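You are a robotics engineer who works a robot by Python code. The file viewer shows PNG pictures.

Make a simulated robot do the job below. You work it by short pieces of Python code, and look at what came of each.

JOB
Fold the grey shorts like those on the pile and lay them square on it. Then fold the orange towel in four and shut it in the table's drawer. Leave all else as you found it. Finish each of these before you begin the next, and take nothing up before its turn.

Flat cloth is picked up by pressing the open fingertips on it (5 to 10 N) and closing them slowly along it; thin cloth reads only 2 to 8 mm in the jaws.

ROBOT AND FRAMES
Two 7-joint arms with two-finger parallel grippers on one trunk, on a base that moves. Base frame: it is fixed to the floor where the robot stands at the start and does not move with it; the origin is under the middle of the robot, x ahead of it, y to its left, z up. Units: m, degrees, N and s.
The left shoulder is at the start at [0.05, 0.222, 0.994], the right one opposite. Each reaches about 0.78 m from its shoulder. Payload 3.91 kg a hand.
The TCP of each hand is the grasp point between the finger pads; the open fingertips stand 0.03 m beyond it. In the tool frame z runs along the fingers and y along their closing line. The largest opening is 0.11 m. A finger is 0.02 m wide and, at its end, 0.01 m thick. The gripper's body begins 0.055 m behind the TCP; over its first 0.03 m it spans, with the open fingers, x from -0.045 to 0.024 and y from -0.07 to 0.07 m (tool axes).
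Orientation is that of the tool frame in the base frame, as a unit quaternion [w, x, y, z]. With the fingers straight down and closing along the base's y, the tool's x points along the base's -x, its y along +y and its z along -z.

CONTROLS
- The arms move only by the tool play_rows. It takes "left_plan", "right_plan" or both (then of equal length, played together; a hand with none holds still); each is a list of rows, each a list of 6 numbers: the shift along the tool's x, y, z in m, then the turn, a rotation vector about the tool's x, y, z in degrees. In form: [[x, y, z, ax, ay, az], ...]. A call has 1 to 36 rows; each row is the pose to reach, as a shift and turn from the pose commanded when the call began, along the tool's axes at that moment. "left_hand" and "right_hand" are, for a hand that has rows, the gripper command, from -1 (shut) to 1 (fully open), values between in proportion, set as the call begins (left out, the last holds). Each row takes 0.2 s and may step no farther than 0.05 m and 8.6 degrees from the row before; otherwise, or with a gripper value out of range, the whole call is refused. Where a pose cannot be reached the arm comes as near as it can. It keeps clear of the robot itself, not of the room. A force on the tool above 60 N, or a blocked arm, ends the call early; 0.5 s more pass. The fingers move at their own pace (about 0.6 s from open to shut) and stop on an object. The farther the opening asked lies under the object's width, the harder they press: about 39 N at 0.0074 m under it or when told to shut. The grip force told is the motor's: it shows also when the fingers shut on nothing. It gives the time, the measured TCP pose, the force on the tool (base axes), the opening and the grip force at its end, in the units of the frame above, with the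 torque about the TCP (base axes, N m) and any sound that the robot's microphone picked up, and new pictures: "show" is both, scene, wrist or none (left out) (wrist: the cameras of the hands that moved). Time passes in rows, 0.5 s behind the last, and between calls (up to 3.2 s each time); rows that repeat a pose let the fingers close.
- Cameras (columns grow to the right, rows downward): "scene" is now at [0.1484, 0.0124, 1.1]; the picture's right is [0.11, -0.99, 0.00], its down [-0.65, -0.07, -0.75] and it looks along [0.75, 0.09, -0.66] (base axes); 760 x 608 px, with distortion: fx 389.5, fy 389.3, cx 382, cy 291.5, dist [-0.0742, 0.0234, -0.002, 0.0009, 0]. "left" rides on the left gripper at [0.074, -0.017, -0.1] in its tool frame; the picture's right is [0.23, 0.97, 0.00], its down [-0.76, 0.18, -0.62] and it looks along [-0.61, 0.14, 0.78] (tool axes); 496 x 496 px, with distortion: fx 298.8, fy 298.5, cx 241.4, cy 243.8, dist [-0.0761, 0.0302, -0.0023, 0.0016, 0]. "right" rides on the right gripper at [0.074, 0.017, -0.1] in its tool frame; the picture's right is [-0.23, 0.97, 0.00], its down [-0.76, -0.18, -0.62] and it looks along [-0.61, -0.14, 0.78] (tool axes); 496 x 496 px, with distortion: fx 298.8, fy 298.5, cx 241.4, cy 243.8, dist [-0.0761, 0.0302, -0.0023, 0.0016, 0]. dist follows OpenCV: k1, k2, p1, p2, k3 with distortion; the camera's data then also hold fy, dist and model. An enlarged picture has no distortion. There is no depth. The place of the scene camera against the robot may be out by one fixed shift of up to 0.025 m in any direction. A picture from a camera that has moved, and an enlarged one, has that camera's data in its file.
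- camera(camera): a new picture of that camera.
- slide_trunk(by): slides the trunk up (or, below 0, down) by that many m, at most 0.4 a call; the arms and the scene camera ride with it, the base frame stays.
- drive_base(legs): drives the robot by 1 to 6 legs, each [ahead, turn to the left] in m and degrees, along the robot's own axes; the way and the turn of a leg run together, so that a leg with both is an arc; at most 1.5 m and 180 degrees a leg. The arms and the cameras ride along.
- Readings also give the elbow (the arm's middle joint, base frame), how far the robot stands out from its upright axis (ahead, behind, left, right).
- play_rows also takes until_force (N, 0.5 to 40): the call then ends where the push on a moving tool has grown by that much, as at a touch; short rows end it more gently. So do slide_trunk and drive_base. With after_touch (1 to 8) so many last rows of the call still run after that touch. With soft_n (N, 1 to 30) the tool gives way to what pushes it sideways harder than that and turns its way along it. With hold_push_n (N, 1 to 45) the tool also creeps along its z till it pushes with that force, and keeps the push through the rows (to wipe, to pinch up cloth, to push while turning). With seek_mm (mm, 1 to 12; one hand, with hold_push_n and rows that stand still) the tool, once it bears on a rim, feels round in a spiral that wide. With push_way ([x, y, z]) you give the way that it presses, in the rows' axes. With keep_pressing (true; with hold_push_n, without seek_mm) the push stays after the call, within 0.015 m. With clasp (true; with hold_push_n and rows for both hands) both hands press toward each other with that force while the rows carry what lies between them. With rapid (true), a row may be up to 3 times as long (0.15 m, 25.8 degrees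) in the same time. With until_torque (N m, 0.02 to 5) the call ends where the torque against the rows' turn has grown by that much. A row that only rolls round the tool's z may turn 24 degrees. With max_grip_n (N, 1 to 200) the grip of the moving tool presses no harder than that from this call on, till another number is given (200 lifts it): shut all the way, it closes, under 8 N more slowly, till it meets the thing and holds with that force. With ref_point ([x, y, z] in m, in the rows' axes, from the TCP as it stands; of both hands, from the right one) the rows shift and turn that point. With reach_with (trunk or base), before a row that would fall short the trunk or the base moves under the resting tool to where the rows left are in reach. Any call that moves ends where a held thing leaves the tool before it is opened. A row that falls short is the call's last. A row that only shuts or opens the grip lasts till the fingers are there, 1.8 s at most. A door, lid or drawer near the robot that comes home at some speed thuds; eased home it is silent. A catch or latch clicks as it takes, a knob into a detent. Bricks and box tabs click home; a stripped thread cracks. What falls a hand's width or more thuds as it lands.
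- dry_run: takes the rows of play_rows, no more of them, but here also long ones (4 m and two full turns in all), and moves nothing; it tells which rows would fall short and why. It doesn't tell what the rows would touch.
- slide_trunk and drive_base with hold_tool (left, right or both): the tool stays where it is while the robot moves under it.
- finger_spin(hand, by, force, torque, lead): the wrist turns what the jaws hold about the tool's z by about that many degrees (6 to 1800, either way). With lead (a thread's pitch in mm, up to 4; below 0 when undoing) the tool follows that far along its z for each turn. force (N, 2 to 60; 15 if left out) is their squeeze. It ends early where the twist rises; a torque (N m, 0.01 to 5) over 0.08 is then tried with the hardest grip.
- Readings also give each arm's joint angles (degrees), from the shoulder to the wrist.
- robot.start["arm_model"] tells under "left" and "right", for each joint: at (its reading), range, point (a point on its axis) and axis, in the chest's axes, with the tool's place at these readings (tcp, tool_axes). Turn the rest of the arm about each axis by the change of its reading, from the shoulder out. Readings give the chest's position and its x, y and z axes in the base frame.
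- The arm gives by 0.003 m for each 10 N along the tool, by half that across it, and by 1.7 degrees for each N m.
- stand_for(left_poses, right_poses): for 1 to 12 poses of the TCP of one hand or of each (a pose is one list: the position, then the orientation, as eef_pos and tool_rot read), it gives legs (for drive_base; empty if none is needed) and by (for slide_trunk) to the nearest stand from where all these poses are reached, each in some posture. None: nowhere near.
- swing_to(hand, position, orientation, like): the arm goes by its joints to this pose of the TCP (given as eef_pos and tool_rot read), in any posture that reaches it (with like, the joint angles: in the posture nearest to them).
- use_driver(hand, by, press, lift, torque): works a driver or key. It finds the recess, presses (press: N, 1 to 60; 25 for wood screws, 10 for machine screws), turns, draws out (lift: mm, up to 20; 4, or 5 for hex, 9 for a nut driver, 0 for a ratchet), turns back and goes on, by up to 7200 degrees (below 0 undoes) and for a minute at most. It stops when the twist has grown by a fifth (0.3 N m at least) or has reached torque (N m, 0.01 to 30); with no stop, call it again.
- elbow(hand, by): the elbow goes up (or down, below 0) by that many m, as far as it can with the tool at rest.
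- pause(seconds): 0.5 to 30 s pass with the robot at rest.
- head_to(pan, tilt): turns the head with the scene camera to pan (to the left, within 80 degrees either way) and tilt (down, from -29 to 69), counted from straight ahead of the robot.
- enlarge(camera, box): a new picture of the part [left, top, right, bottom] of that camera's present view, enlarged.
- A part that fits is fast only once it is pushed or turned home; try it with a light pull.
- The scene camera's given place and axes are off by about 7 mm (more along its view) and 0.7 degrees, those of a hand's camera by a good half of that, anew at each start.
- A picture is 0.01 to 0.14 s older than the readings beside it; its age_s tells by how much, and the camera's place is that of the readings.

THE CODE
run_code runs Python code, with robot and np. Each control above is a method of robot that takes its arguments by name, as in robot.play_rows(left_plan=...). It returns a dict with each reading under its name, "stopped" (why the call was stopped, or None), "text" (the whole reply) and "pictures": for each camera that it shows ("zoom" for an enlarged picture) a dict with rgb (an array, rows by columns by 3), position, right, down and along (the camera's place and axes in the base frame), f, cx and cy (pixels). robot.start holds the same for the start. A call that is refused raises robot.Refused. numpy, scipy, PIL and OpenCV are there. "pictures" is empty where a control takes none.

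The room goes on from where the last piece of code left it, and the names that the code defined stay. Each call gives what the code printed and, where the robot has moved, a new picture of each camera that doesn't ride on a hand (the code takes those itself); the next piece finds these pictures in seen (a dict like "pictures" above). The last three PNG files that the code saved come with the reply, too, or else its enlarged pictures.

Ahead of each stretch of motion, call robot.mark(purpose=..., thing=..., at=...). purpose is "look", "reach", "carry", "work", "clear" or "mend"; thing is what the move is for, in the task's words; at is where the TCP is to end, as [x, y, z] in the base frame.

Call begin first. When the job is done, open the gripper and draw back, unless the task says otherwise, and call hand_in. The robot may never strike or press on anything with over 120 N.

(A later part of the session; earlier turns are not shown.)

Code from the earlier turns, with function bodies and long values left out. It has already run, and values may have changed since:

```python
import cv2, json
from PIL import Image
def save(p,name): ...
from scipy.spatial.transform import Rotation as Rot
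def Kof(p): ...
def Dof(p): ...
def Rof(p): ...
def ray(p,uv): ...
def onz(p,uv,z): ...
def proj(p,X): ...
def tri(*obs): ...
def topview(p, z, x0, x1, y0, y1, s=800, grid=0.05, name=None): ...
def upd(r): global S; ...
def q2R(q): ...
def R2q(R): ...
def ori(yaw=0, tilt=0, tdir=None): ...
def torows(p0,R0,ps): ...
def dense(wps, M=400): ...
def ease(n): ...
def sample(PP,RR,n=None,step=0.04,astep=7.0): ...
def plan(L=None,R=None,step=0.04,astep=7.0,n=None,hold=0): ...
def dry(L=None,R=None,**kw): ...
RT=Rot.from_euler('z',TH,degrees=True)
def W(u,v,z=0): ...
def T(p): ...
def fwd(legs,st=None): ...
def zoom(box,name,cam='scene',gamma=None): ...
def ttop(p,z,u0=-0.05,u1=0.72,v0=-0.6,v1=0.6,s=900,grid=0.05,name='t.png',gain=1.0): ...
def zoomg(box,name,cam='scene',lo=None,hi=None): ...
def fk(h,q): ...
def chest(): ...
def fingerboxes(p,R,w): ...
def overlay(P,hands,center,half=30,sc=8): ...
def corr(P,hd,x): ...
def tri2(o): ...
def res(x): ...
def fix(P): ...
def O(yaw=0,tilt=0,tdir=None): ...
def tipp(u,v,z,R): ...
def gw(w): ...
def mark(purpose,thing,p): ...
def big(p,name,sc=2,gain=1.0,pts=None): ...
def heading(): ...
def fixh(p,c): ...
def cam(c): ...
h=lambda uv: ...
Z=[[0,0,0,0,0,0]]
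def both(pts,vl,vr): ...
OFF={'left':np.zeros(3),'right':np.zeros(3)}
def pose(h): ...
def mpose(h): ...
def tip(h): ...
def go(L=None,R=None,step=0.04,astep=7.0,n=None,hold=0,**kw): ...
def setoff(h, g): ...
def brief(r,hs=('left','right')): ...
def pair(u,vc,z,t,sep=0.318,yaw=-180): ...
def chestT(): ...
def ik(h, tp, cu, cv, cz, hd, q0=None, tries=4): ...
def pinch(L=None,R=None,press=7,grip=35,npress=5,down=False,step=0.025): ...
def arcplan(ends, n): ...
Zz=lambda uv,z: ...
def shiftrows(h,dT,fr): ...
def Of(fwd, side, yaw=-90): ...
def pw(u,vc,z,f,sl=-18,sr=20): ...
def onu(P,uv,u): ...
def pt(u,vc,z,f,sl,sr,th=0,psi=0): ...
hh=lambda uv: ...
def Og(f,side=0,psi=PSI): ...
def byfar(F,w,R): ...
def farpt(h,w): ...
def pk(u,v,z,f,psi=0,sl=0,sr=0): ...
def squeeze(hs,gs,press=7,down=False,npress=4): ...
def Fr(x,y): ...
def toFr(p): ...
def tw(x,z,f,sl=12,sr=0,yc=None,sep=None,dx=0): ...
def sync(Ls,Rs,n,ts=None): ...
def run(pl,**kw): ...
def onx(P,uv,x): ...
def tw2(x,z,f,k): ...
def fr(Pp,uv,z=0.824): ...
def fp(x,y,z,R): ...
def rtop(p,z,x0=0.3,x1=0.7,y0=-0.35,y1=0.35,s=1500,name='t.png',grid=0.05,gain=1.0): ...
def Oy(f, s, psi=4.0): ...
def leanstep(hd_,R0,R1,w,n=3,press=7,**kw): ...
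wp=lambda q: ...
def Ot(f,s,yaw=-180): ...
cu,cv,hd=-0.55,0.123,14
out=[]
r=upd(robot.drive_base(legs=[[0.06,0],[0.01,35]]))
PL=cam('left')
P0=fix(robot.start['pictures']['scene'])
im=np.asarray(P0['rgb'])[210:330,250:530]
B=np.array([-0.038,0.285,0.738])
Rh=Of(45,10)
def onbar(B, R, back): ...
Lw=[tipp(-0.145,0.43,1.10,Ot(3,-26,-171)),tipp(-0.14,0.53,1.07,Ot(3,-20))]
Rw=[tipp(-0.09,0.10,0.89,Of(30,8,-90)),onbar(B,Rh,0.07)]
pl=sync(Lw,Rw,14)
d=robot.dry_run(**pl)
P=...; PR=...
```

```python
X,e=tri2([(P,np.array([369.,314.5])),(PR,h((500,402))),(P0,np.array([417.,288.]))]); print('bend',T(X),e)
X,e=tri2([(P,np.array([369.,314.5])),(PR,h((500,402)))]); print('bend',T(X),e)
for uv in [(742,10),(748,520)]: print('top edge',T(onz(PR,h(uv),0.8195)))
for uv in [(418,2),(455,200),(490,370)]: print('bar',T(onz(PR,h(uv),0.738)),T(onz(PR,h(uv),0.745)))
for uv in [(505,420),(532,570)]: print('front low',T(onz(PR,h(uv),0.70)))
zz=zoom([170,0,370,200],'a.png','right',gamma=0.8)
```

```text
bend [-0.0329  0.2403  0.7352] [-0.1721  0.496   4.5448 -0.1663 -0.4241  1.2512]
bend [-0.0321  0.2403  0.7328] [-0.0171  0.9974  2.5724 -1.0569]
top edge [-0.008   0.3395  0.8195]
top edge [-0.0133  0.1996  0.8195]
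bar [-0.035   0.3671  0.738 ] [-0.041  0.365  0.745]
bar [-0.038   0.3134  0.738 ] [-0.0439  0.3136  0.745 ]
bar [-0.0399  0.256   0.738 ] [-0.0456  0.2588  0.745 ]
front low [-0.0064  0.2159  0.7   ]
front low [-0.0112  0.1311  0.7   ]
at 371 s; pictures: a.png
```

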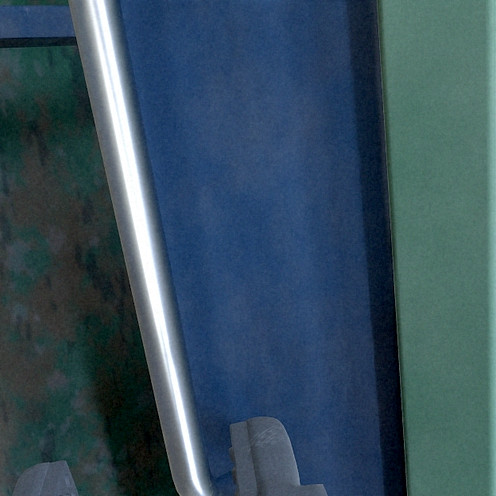

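```python
B=np.array([-0.0375,0.285,0.7365]); DA=-2.4
DIN=np.array([np.cos(np.radians(DA)),np.sin(np.radians(DA)),0])
def Oh(f,s): return Og(f,s,-DA)
g=onbar(B,Oh(45,10),-0.014)
mark('reach','drawer handle',g[0])
go(R=[g],step=0.025)
r=upd(robot.play_rows(right_plan=Z*2,right_hand=-1,max_grip_n=25)); brief(r,['right']); print(tip('right'))
mark('work','drawer: pull it open',onbar(B-0.24*DIN,Oh(20,12),-0.014)[0])
OFF['right']=g[0]-mpose('right')[0]
r=go(R=[onbar(B-0.03*DIN,Oh(43,10),-0.014)],n=3,until_force=30)
PR=cam('right'); big(PR,'a.png',2,1.2)
```

```text
t 372.4 stopped None
  right F [-0.6, 2.5, -0.8] w 0.0324 g 0.0 elb [-0.21  0.02  1.05] q [  63.   -4. -118.   60. -159.   59.   28.]
  >> stops so far: 1
  tips [array([-0.0273,  0.2873,  0.7275])]
t 373.7 stopped None
  right F [4.0, 2.8, -0.5] w 0.0117 g 23.9 elb [-0.2   0.02  1.05] q [  63.   -4. -118.   60. -159.   59.   28.]
  >> stops so far: 1
[-0.0258  0.2868  0.7287]
t 375.3 stopped None
  right F [12.4, 4.1, 1.4] w 0.0117 g 23.4 elb [-0.2   0.02  1.05] q [  63.   -4. -117.   65. -159.   62.   29.]
  >> stops so far: 1
  tips [array([-0.0505,  0.2875,  0.7285])]
at 375 s; pictures: scene, a.png
```

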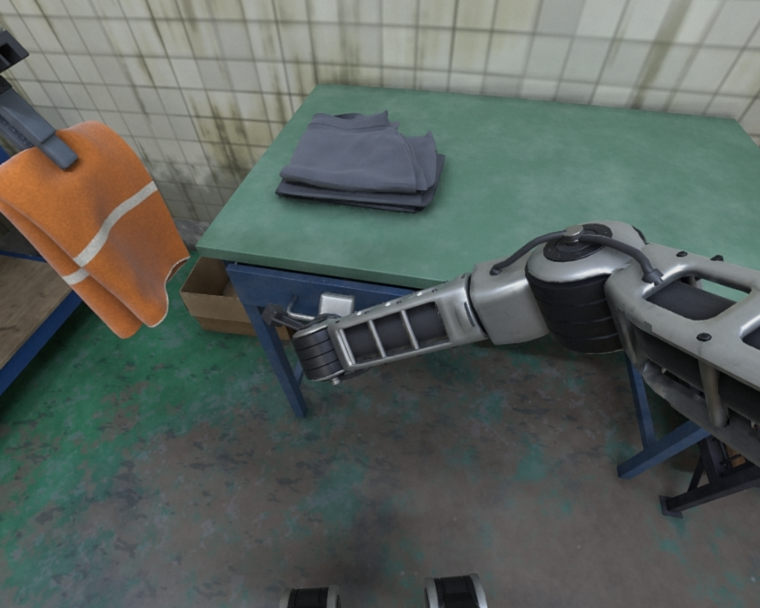

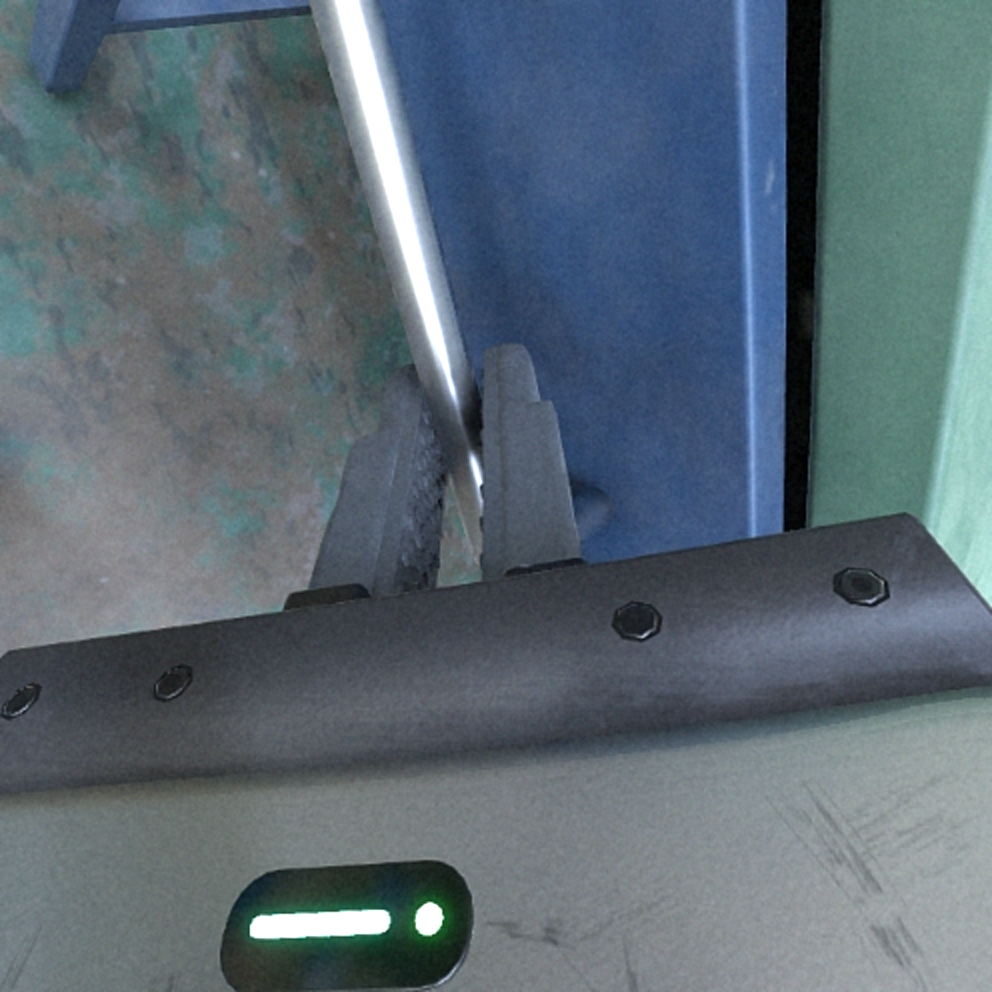

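```python
Bz=B+[0,0,0.0008]
ws=[onbar(Bz-0.13*DIN,Oh(33,11),-0.0155),onbar(Bz-0.252*DIN,Oh(20,12),-0.017)]
d=dry(R=ws)
if 'every row' in d['text']:
    mark('work','drawer: pull it open',ws[-1][0])
    r=go(R=ws,step=0.02)
    P=cam('scene'); big(P,'a.png',1.5,1.3)
    PR=cam('right'); big(PR,'b.png',2,1.2); PL=cam('left'); big(PL,'c.png',2,1.2)
```

```text
every row is in reach
t 378.9 stopped None
  right F [9.8, -10.2, 10.3] w 0.0121 g 25.0 elb [-0.22  0.02  1.02] q [  57.   -4. -114.   92. -150.   77.   39.]
  >> stops so far: 1
  tips [array([-0.2752,  0.295 ,  0.7278])]
at 379 s; pictures: scene, a.png, b.png, c.png
```

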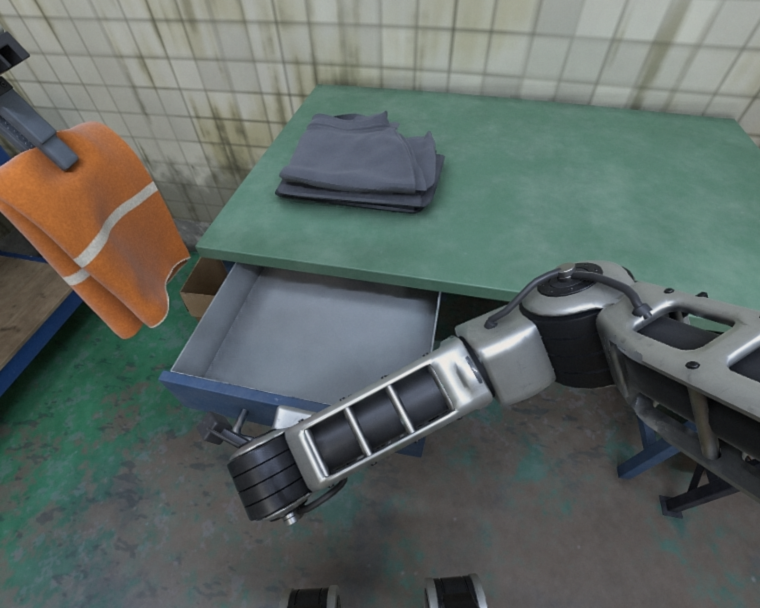

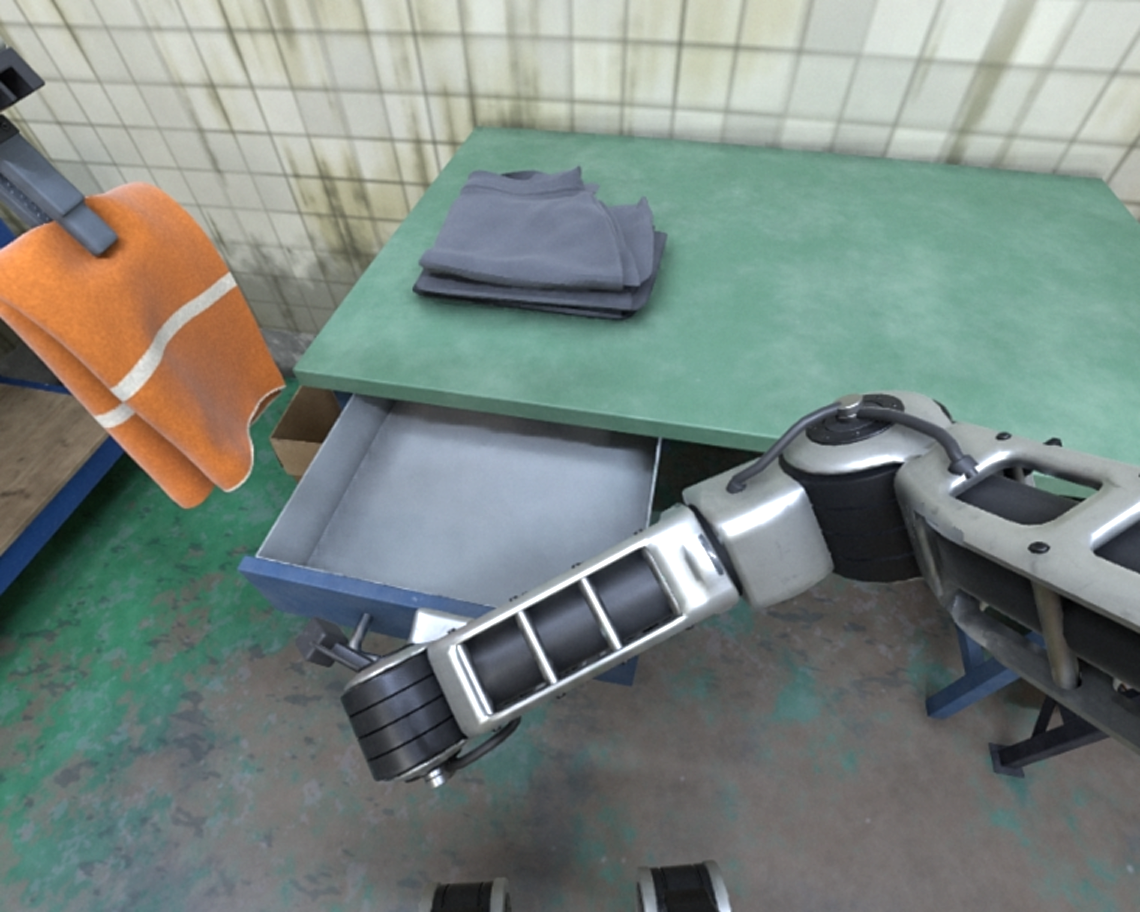

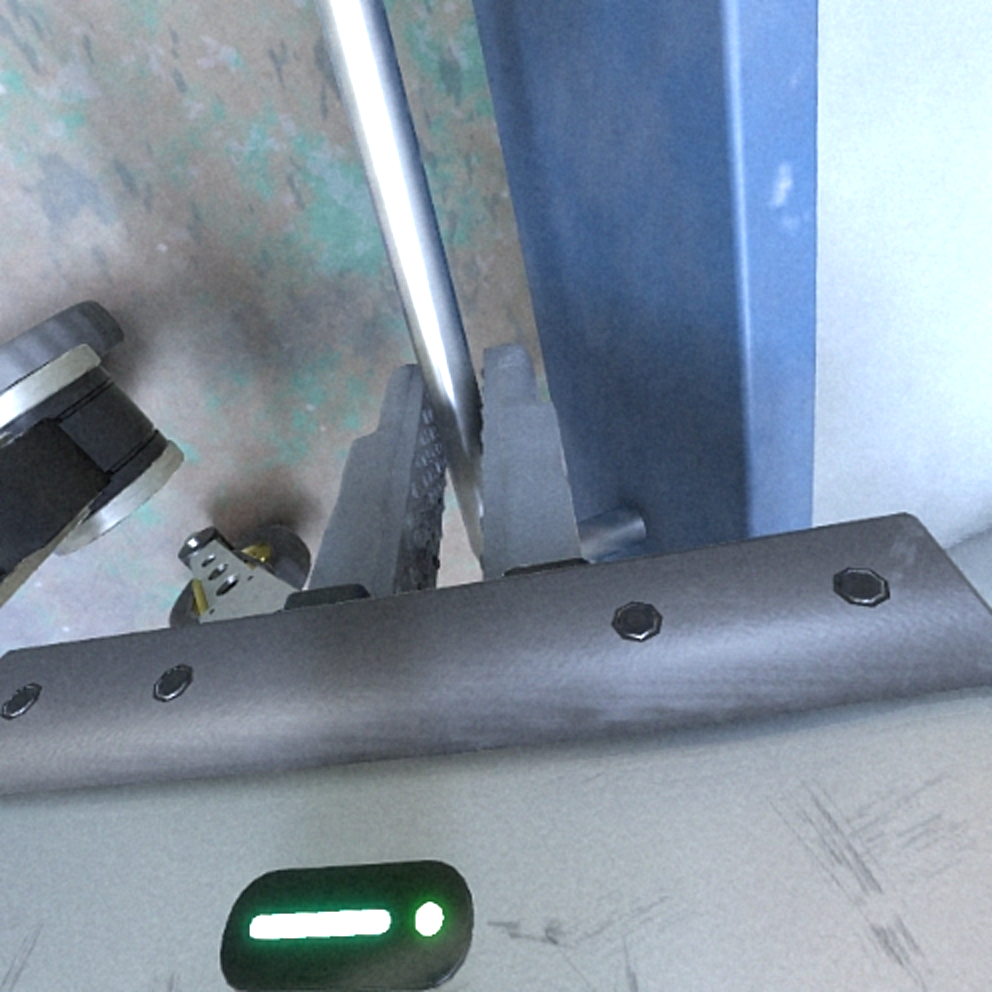

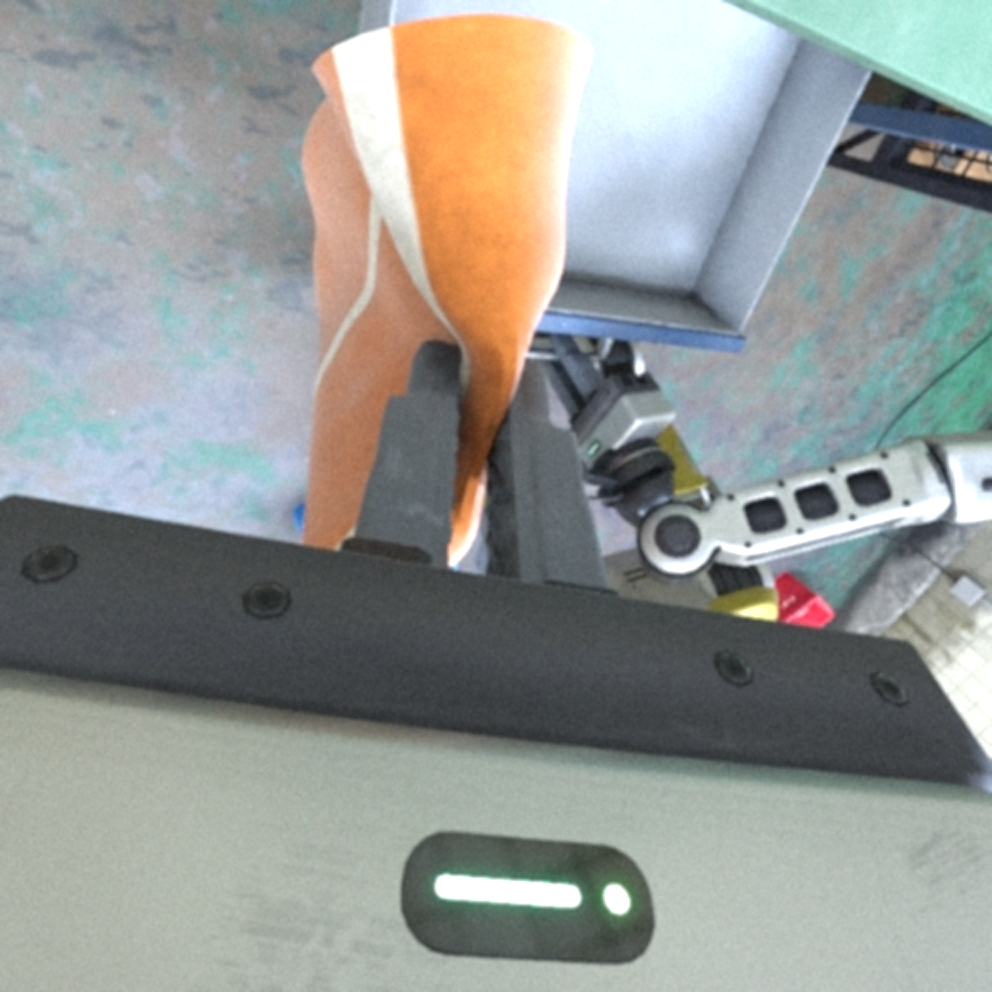

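```python
def tray(Pp,uv): return T(np.array(Pp['position'])),RT.inv().apply(ray(Pp,np.array(uv,float))[0])
def plane(Pp,a,b):
    o,d1=tray(Pp,a); _,d2=tray(Pp,b); n=np.cross(d1,d2); return o,n/np.linalg.norm(n)
def hit(Pp,uv,pl_):
    o,d=tray(Pp,uv); t=((pl_[0]-o)@pl_[1])/(d@pl_[1]); return o+d*t
plS=plane(P,hh((660,440)),hh((649,527)))
a=hit(PL,h((868,70)),plS); b=hit(PL,h((742,333)),plS); print('right rim',a,b)
nV=np.array([-DIN[1],DIN[0],0])
print('right floor',hit(PL,h((797,40)),(a,nV)),hit(PL,h((695,293)),(b,nV)))
zr=(a[2]+b[2])/2
la=T(onz(P,hh((353,395)),zr)); lb=T(onz(P,hh((258,555)),zr)); print('left rim',la,lb)
print('left floor',hit(P,hh((392,402)),(la,nV)),hit(P,hh((307,566)),(lb,nV)))
for uv in [(258,555),(500,607)]: print('front inner',T(onz(P,hh(uv),0.783)))
for uv in [(817,2),(812,525),(725,2),(748,530)]: print('Rcam panel top',T(onz(PR,h(uv),0.783)))
print(tip('left'))
for uv in [(190,507),(232,490),(284,388)]: print('towel low',hit(P,hh(uv),(tip('left'),nV)))
zz=zoom([0,90,260,350],'a.png')
```

```text
right rim [-0.0067  0.1243  0.7779] [-0.2254  0.1265  0.7787]
right floor [0.0088 0.1236 0.6904] [-0.2172  0.1262  0.696 ]
left rim [0.01   0.4952 0.7783] [-0.2124  0.499   0.7783]
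left floor [0.0765 0.4924 0.6974] [-0.1779  0.4975  0.6918]
front inner [-0.2144  0.4956  0.783 ]
front inner [-0.2221  0.2486  0.783 ]
Rcam panel top [-0.2211  0.35    0.783 ]
Rcam panel top [-0.2239  0.2588  0.783 ]
Rcam panel top [-0.2369  0.3527  0.783 ]
Rcam panel top [-0.24    0.2648  0.783 ]
[-0.14    0.5291  1.0702]
towel low [-0.2118  0.5321  0.8537]
towel low [-0.1701  0.5304  0.8223]
towel low [-0.0523  0.5254  0.8473]
at 379 s; pictures: a.png
```

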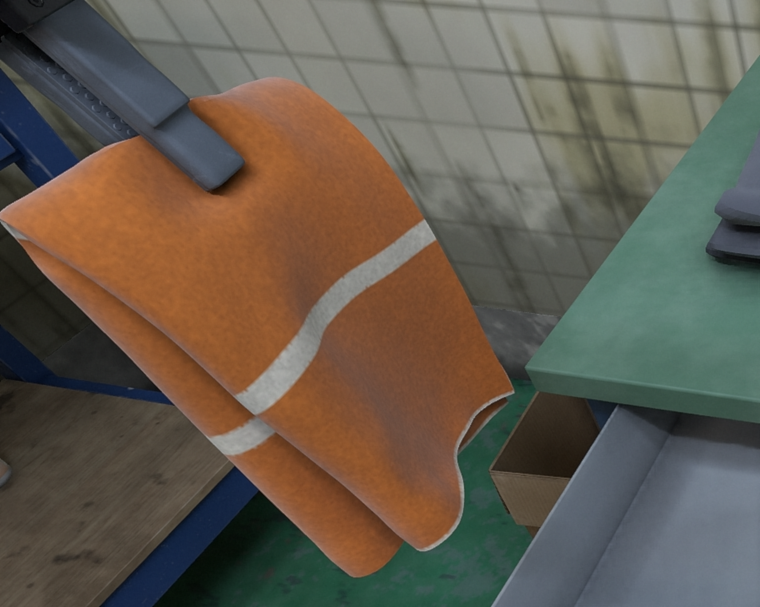

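```python
def lw(v,z,s,f=8,u=-0.122): return tipp(u+0.04*(v-0.3),v,z,RT*Rot.from_euler('z',DA,degrees=True)*RT.inv()*Ot(f,s))
st1=[(0.545,1.0,-18,5,-0.128),(0.525,0.955,-14,6,-0.126),(0.44,0.935,-10,7),(0.372,0.89,-6),(0.33,0.832,-3)]
st2=[(0.285,0.77,0),(0.25,0.73,2),(0.232,0.718,2)]
st3=[(0.217,0.718,1),(0.203,0.722,0)]
d=dry(L=[lw(*q) for q in st1+st2+st3]); print(OFF)
if 'every row' in d['text']:
    mark('carry','folded towel, into the drawer',lw(*st2[-1])[0])
    pl=plan(L=[lw(*q) for q in st1],step=0.028)
    n=len(pl['left_plan']); pl['right_plan']=torows(*pose('right'),[mpose('right')]*n)
    run(pl)
    P=cam('scene'); big(P,'a.png',1.5,1.2); PL=cam('left'); big(PL,'b.png',2)
```

```text
left hand would fall short: row 2, 3 (row 2: joint 7 at its end (1 is at the shoulder); short by 0.016 m and 1.0 degrees; another posture of the arm reaches the last pose; with reach_with the robot looks for a place from which the rows are in reach)
{'left': array([0., 0., 0.]), 'right': array([-0.0072,  0.0048, -0.0061])}
at 379 s; pictures: scene
```

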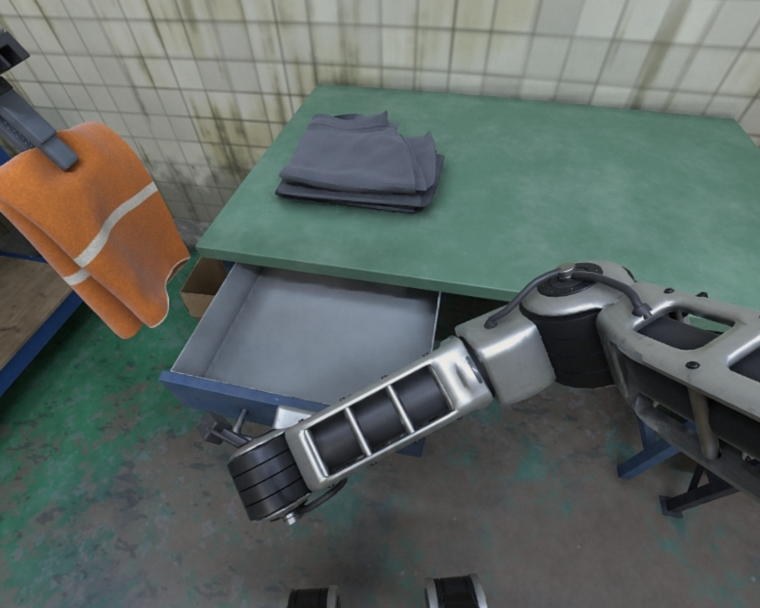

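```python
def lw(v,z,s,f=8,u=-0.122,dy=0): return tipp(u+0.04*(v-0.3),v,z,RT*Rot.from_euler('z',DA+dy,degrees=True)*RT.inv()*Ot(f,s))
st1=[(0.542,1.0,-14,6,-0.132,6),(0.522,0.955,-9,7,-0.128,5),(0.44,0.935,-6,8,-0.123,2),(0.372,0.89,-4),(0.33,0.832,-2)]
d=dry(L=[lw(*q) for q in st1+st2+st3])
if 'every row' in d['text']:
    mark('carry','folded towel, into the drawer',lw(*st2[-1])[0])
    pl=plan(L=[lw(*q) for q in st1],step=0.028)
    n=len(pl['left_plan']); pl['right_plan']=torows(*pose('right'),[mpose('right')]*n)
    run(pl)
    P=cam('scene'); big(P,'a.png',1.5,1.2); PL=cam('left'); big(PL,'b.png',2)
```

```text
every row is in reach
t 382.2 stopped None
  left F [0.1, 1.1, 2.7] w 0.0094 g 34.4 elb [-0.36  0.54  1.06] q [  61.   31.  -78.   95.   61.  -82. -134.]
  right F [-1.6, -0.2, -10.2] w 0.0117 g 24.1 elb [-0.22  0.01  1.03] q [  58.   -3. -114.   93. -148.   75.   39.]
  >> stops so far: 1
  tips [array([-0.1216,  0.329 ,  0.8329]), array([-0.2757,  0.295 ,  0.728 ])]
at 383 s; pictures: scene, a.png, b.png
```

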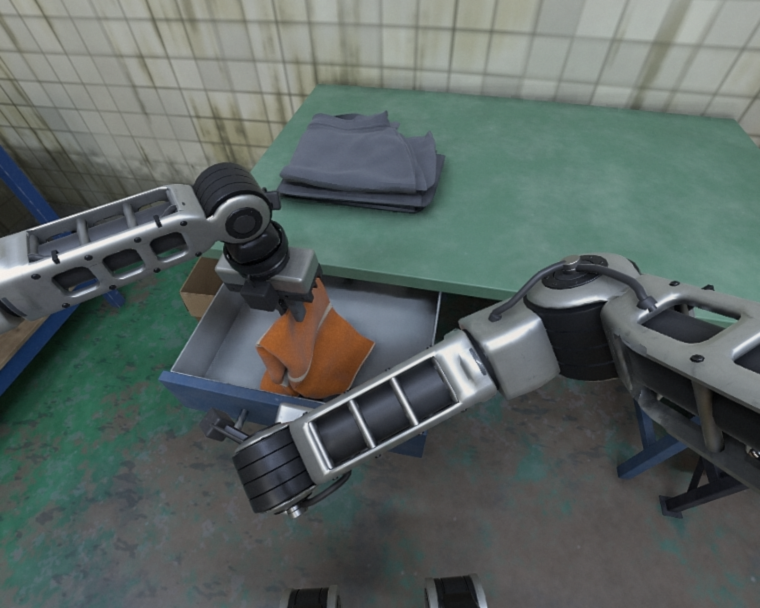

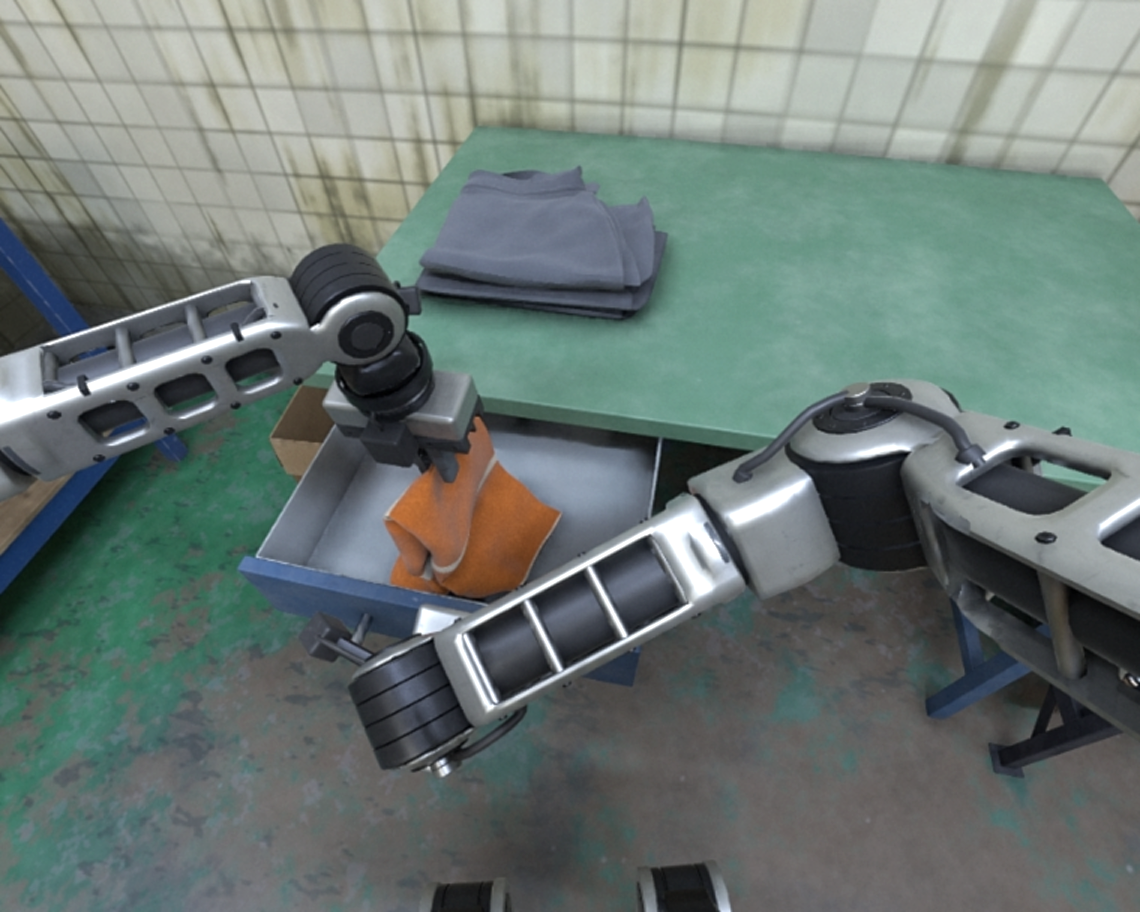

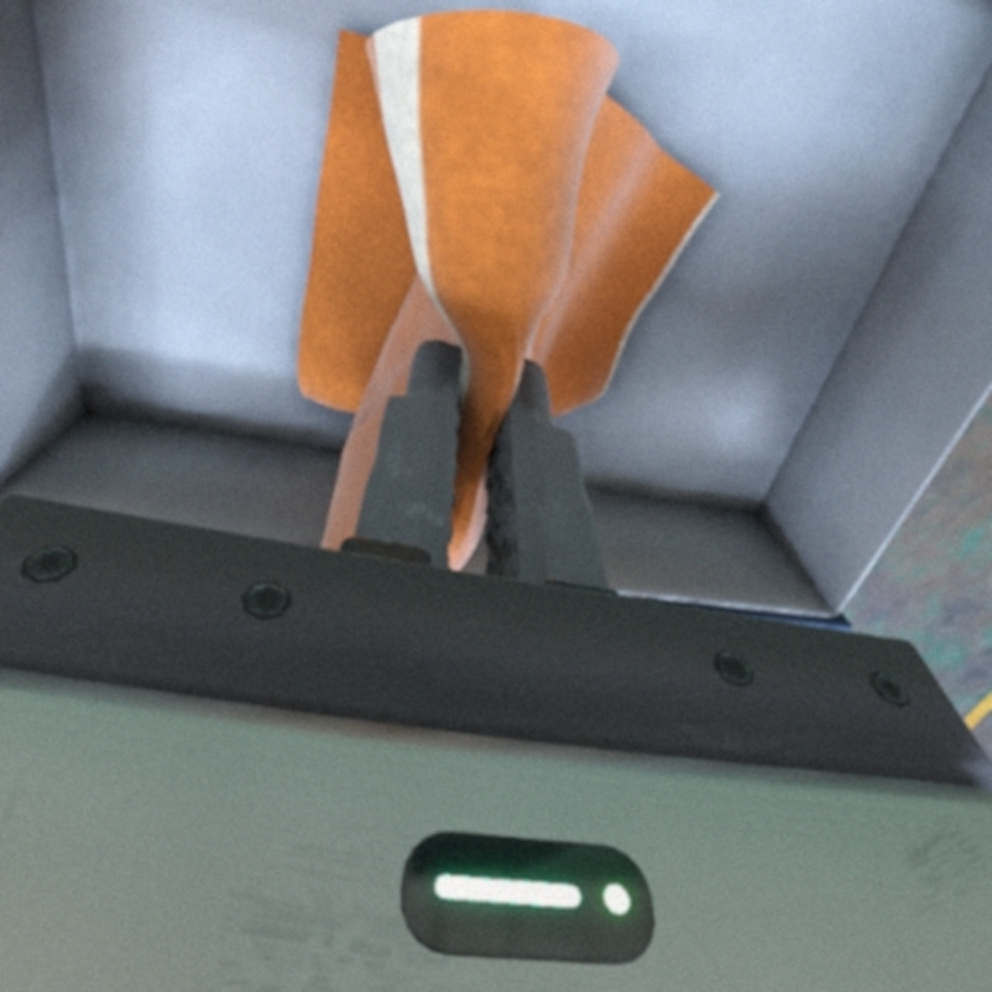

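```python
up=[(0.335,0.90,-5),(0.37,0.98,-10,7,-0.125,2),(0.46,1.025,-15,6,-0.128,5),(0.55,1.02,-14,6,-0.13,8)]
dn=[(0.56,0.95,-10,7,-0.128,7),(0.535,0.875,-7,8,-0.125,5),(0.465,0.835,-4,8,-0.123,2),(0.40,0.783,-2),(0.335,0.738,0),(0.275,0.723,2)]
d=dry(L=[lw(*q) for q in up+dn+[(0.232,0.718,2)]])
if 'every row' in d['text']:
    mark('mend','folded towel: lift it so that its halves close',lw(*up[-1])[0])
    pl=plan(L=[lw(*q) for q in up],step=0.03)
    n=len(pl['left_plan']); p_,R_=mpose('right'); pl['right_plan']=torows(p_,R_,[(p_+[0,0,-0.002],R_)]*n)
    run(pl)
    P=cam('scene'); big(P,'a.png',1.5,1.2); PL=cam('left'); big(PL,'b.png',2)
```

```text
every row is in reach
t 385.9 stopped None
  left F [-0.4, -0.1, 1.0] w 0.009 g 34.2 elb [-0.42  0.62  1.15] q [  75.   52.  -58.   78.   89.  -98. -166.]
  right F [-1.4, -1.9, -5.5] w 0.0117 g 23.4 elb [-0.22  0.01  1.03] q [  58.   -3. -114.   93. -148.   75.   39.]
  >> stops so far: 1
  tips [array([-0.1192,  0.5504,  1.0201]), array([-0.2756,  0.2951,  0.728 ])]
at 387 s; pictures: scene, a.png, b.png
```

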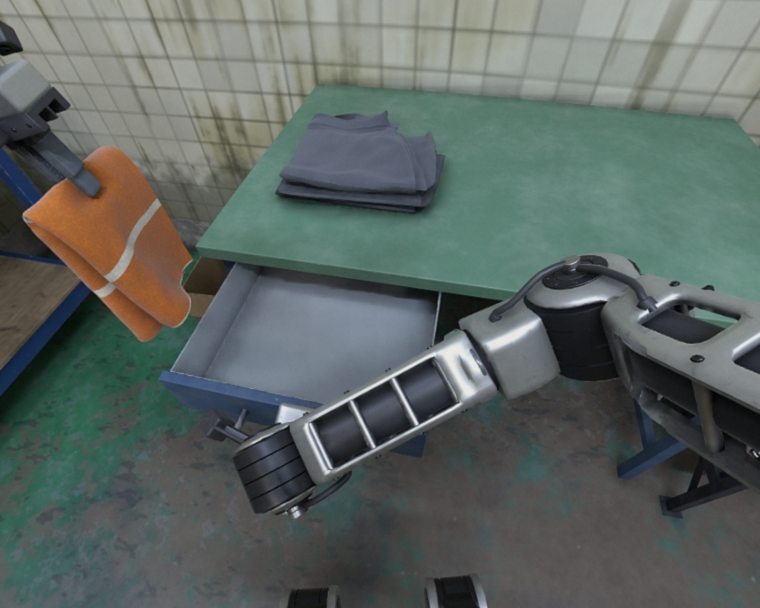

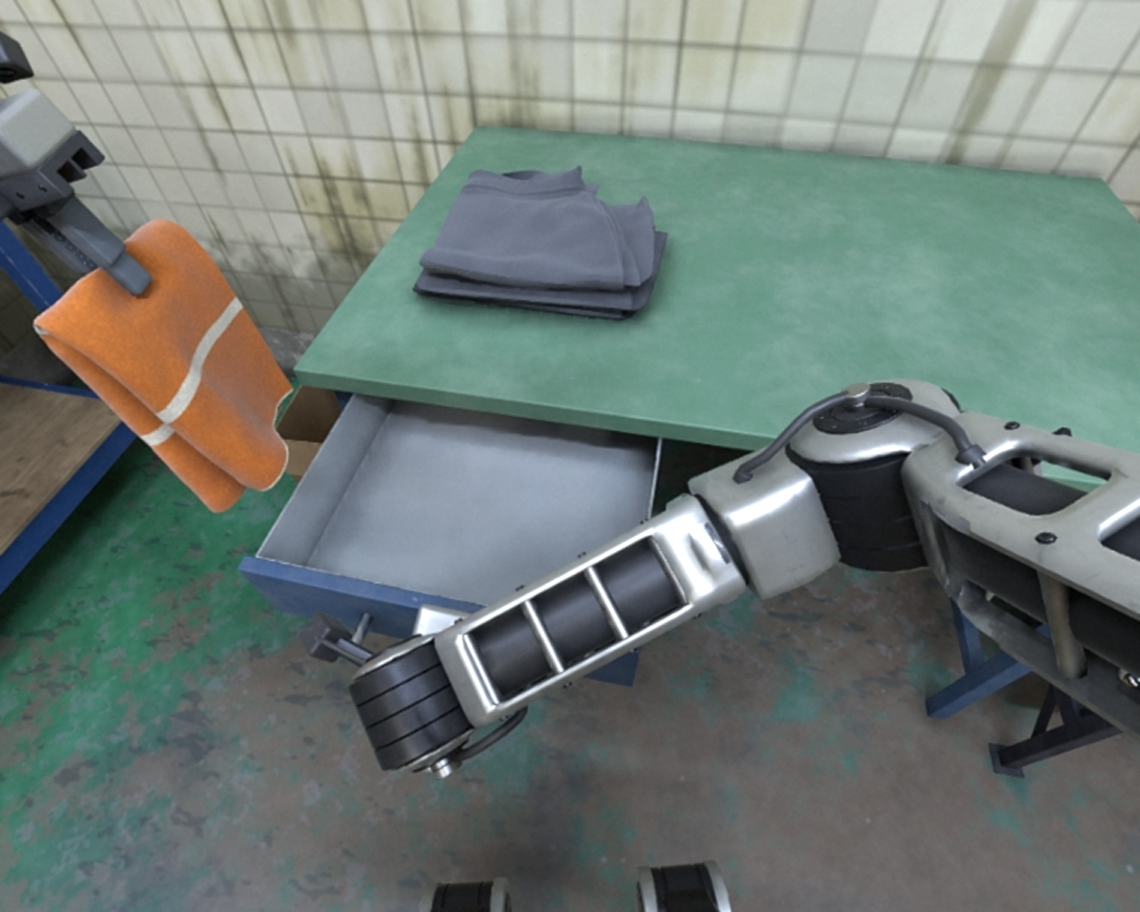

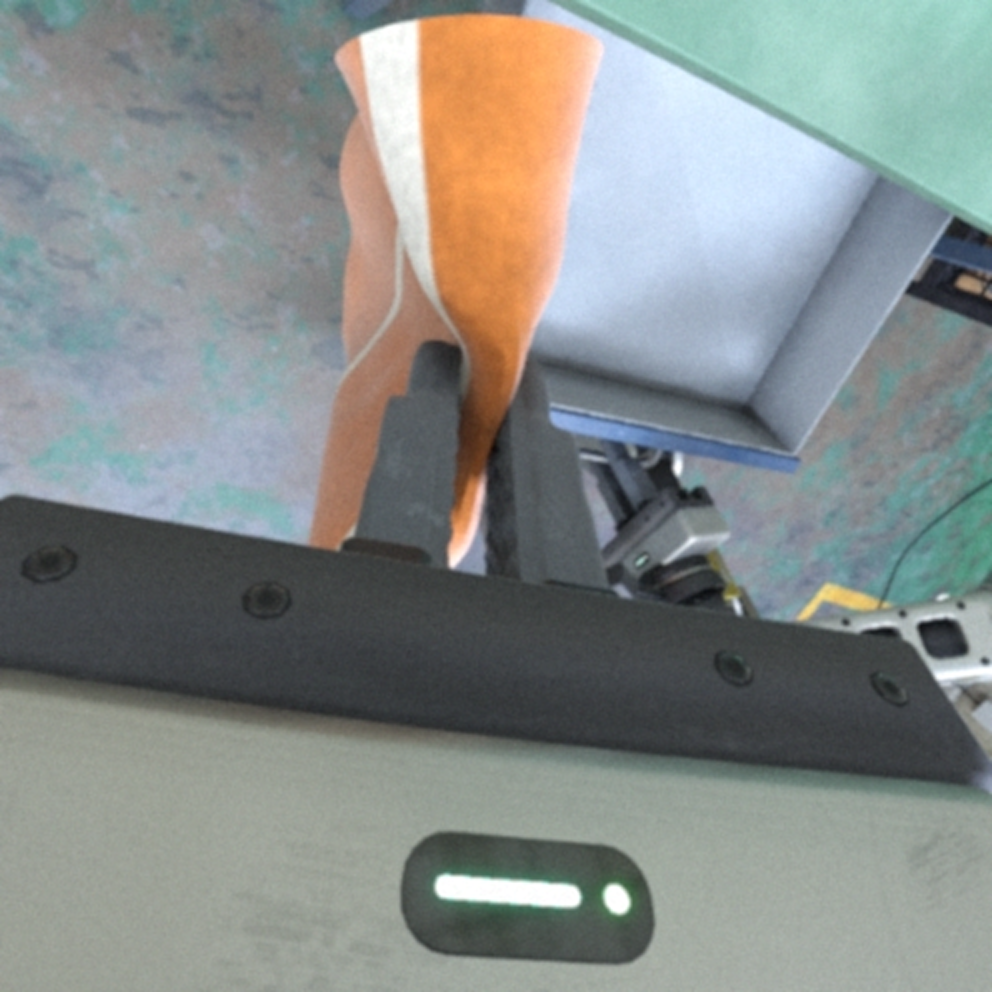

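```python
dn=[(0.56,0.93,-10,7,-0.13,7),(0.54,0.85,-7,8,-0.127,5),(0.47,0.818,-4,8,-0.123,2),(0.41,0.768,-2),(0.35,0.732,0),(0.29,0.723,2),(0.24,0.72,2)]
d=dry(L=[lw(*q) for q in dn])
if 'every row' in d['text']:
    mark('carry','folded towel, into the drawer',lw(*dn[-1])[0])
    go(L=[lw(*q) for q in dn],step=0.028)
    P=cam('scene'); big(P,'a.png',1.5,1.2); PL=cam('left'); big(PL,'b.png',2)
```

```text
every row is in reach
t 392.0 stopped None
  left F [0.4, 1.9, 2.2] w 0.0094 g 34.7 elb [-0.34  0.44  1.  ] q [  50.   11.  -83.   76.   45.  -76. -129.]
  >> stops so far: 1
  tips [array([-0.1243,  0.2397,  0.7206])]
at 393 s; pictures: scene, a.png, b.png
```

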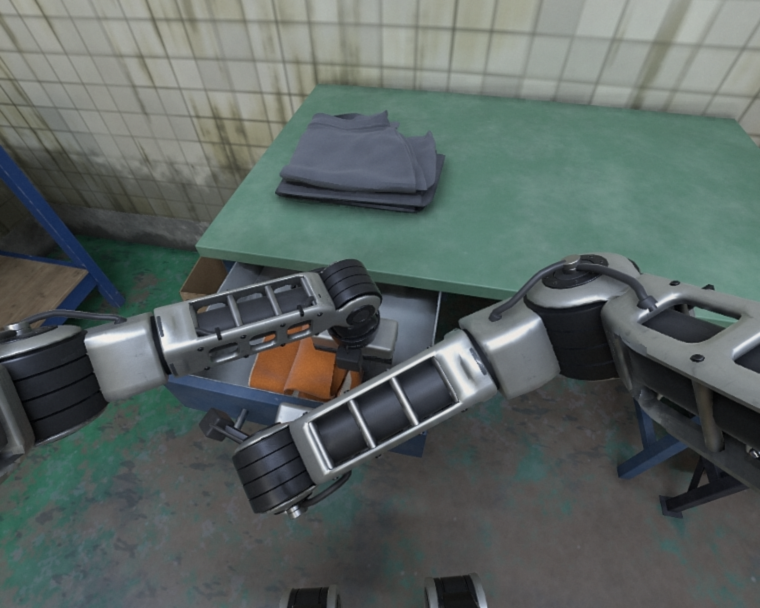

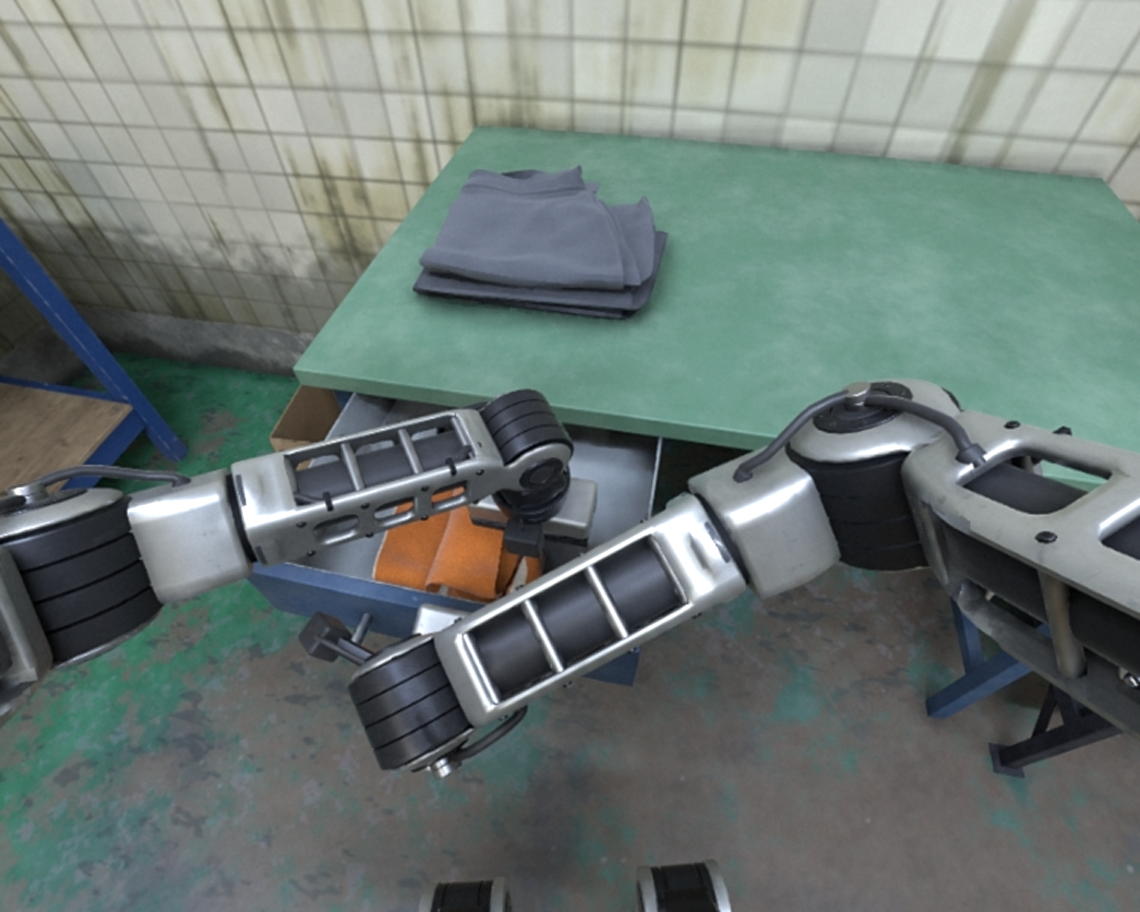

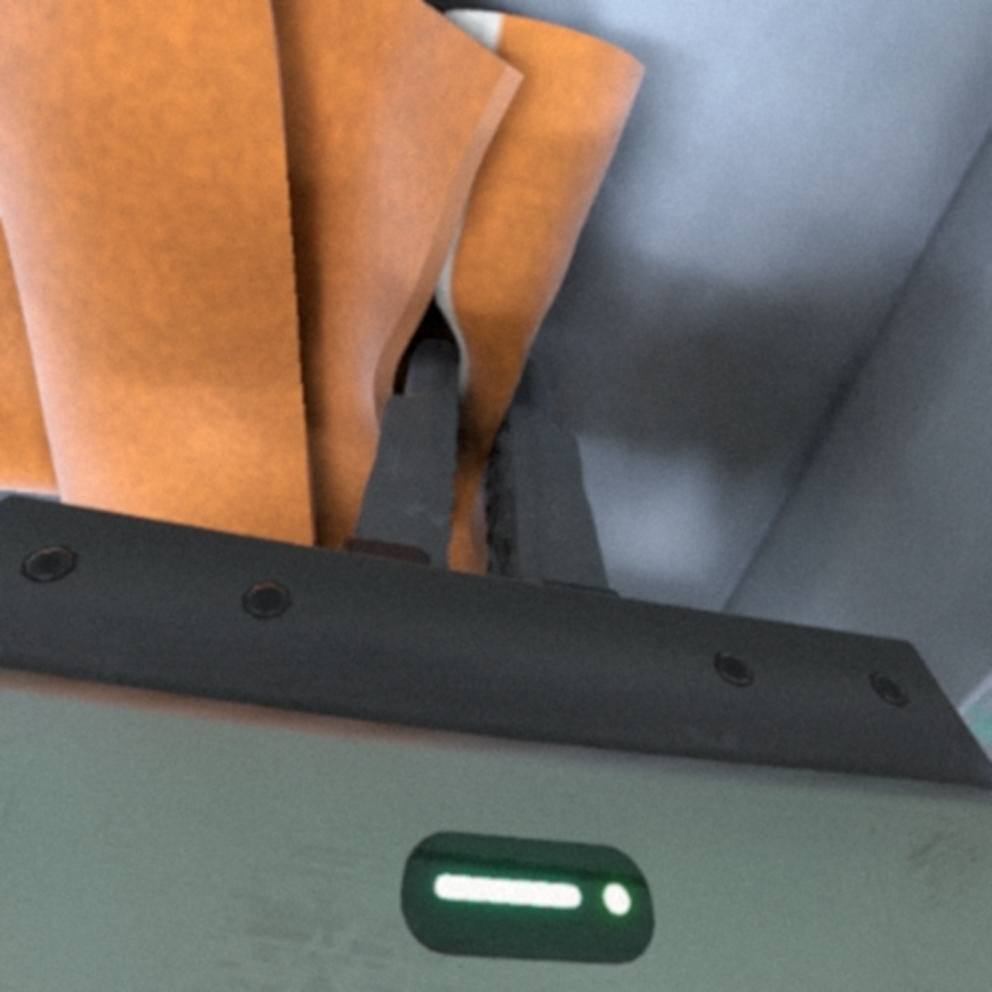

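```python
zz=zoom([225,300,385,428],'a.png',gamma=0.8); PR=cam('right'); big(PR,'b.png',2,1.0)
```

```text
at 393 s; pictures: a.png, b.png
```

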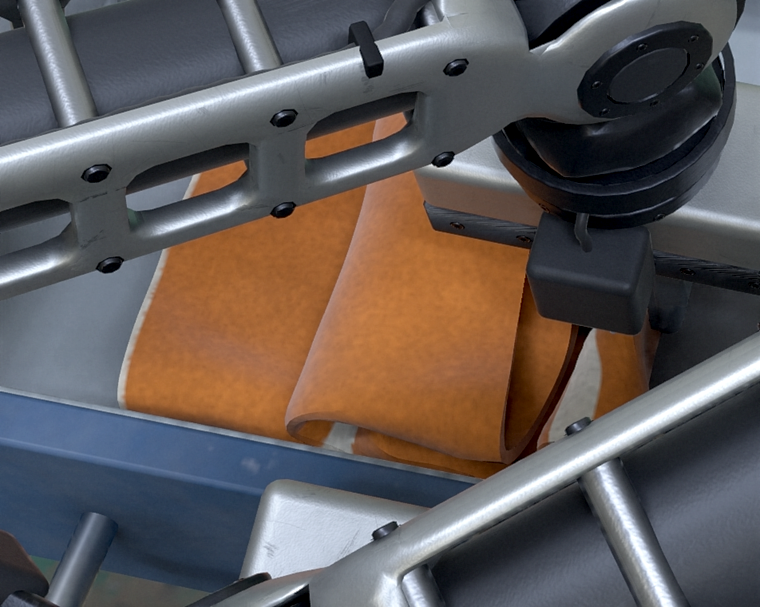

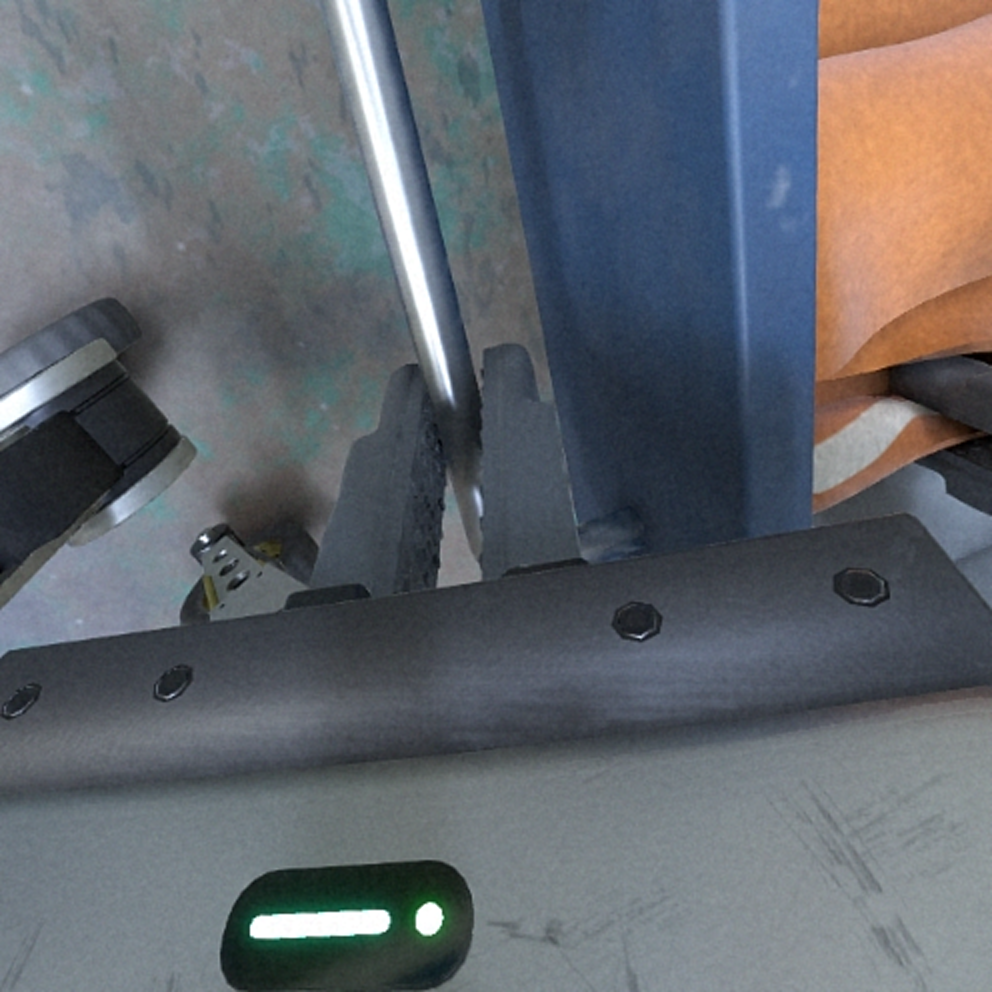

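```python
up=[(0.25,0.76,0),(0.285,0.815,-3),(0.325,0.855,-6)]
d=dry(L=[lw(*q) for q in up])
if 'every row' in d['text']:
    mark('mend','folded towel: let the flopped end fall back',lw(*up[-1])[0])
    go(L=[lw(*q) for q in up],step=0.03)
    P=cam('scene'); zz=zoom([200,260,400,420],'a.png',gamma=0.8); PL=cam('left'); big(PL,'b.png',2)
```

```text
every row is in reach
t 394.3 stopped None
  left F [-1.5, -0.7, -1.1] w 0.0094 g 34.3 elb [-0.37  0.54  1.06] q [  58.   32.  -70.   97.   62.  -85. -138.]
  >> stops so far: 1
  tips [array([-0.1216,  0.325 ,  0.8549])]
at 395 s; pictures: scene, a.png, b.png
```

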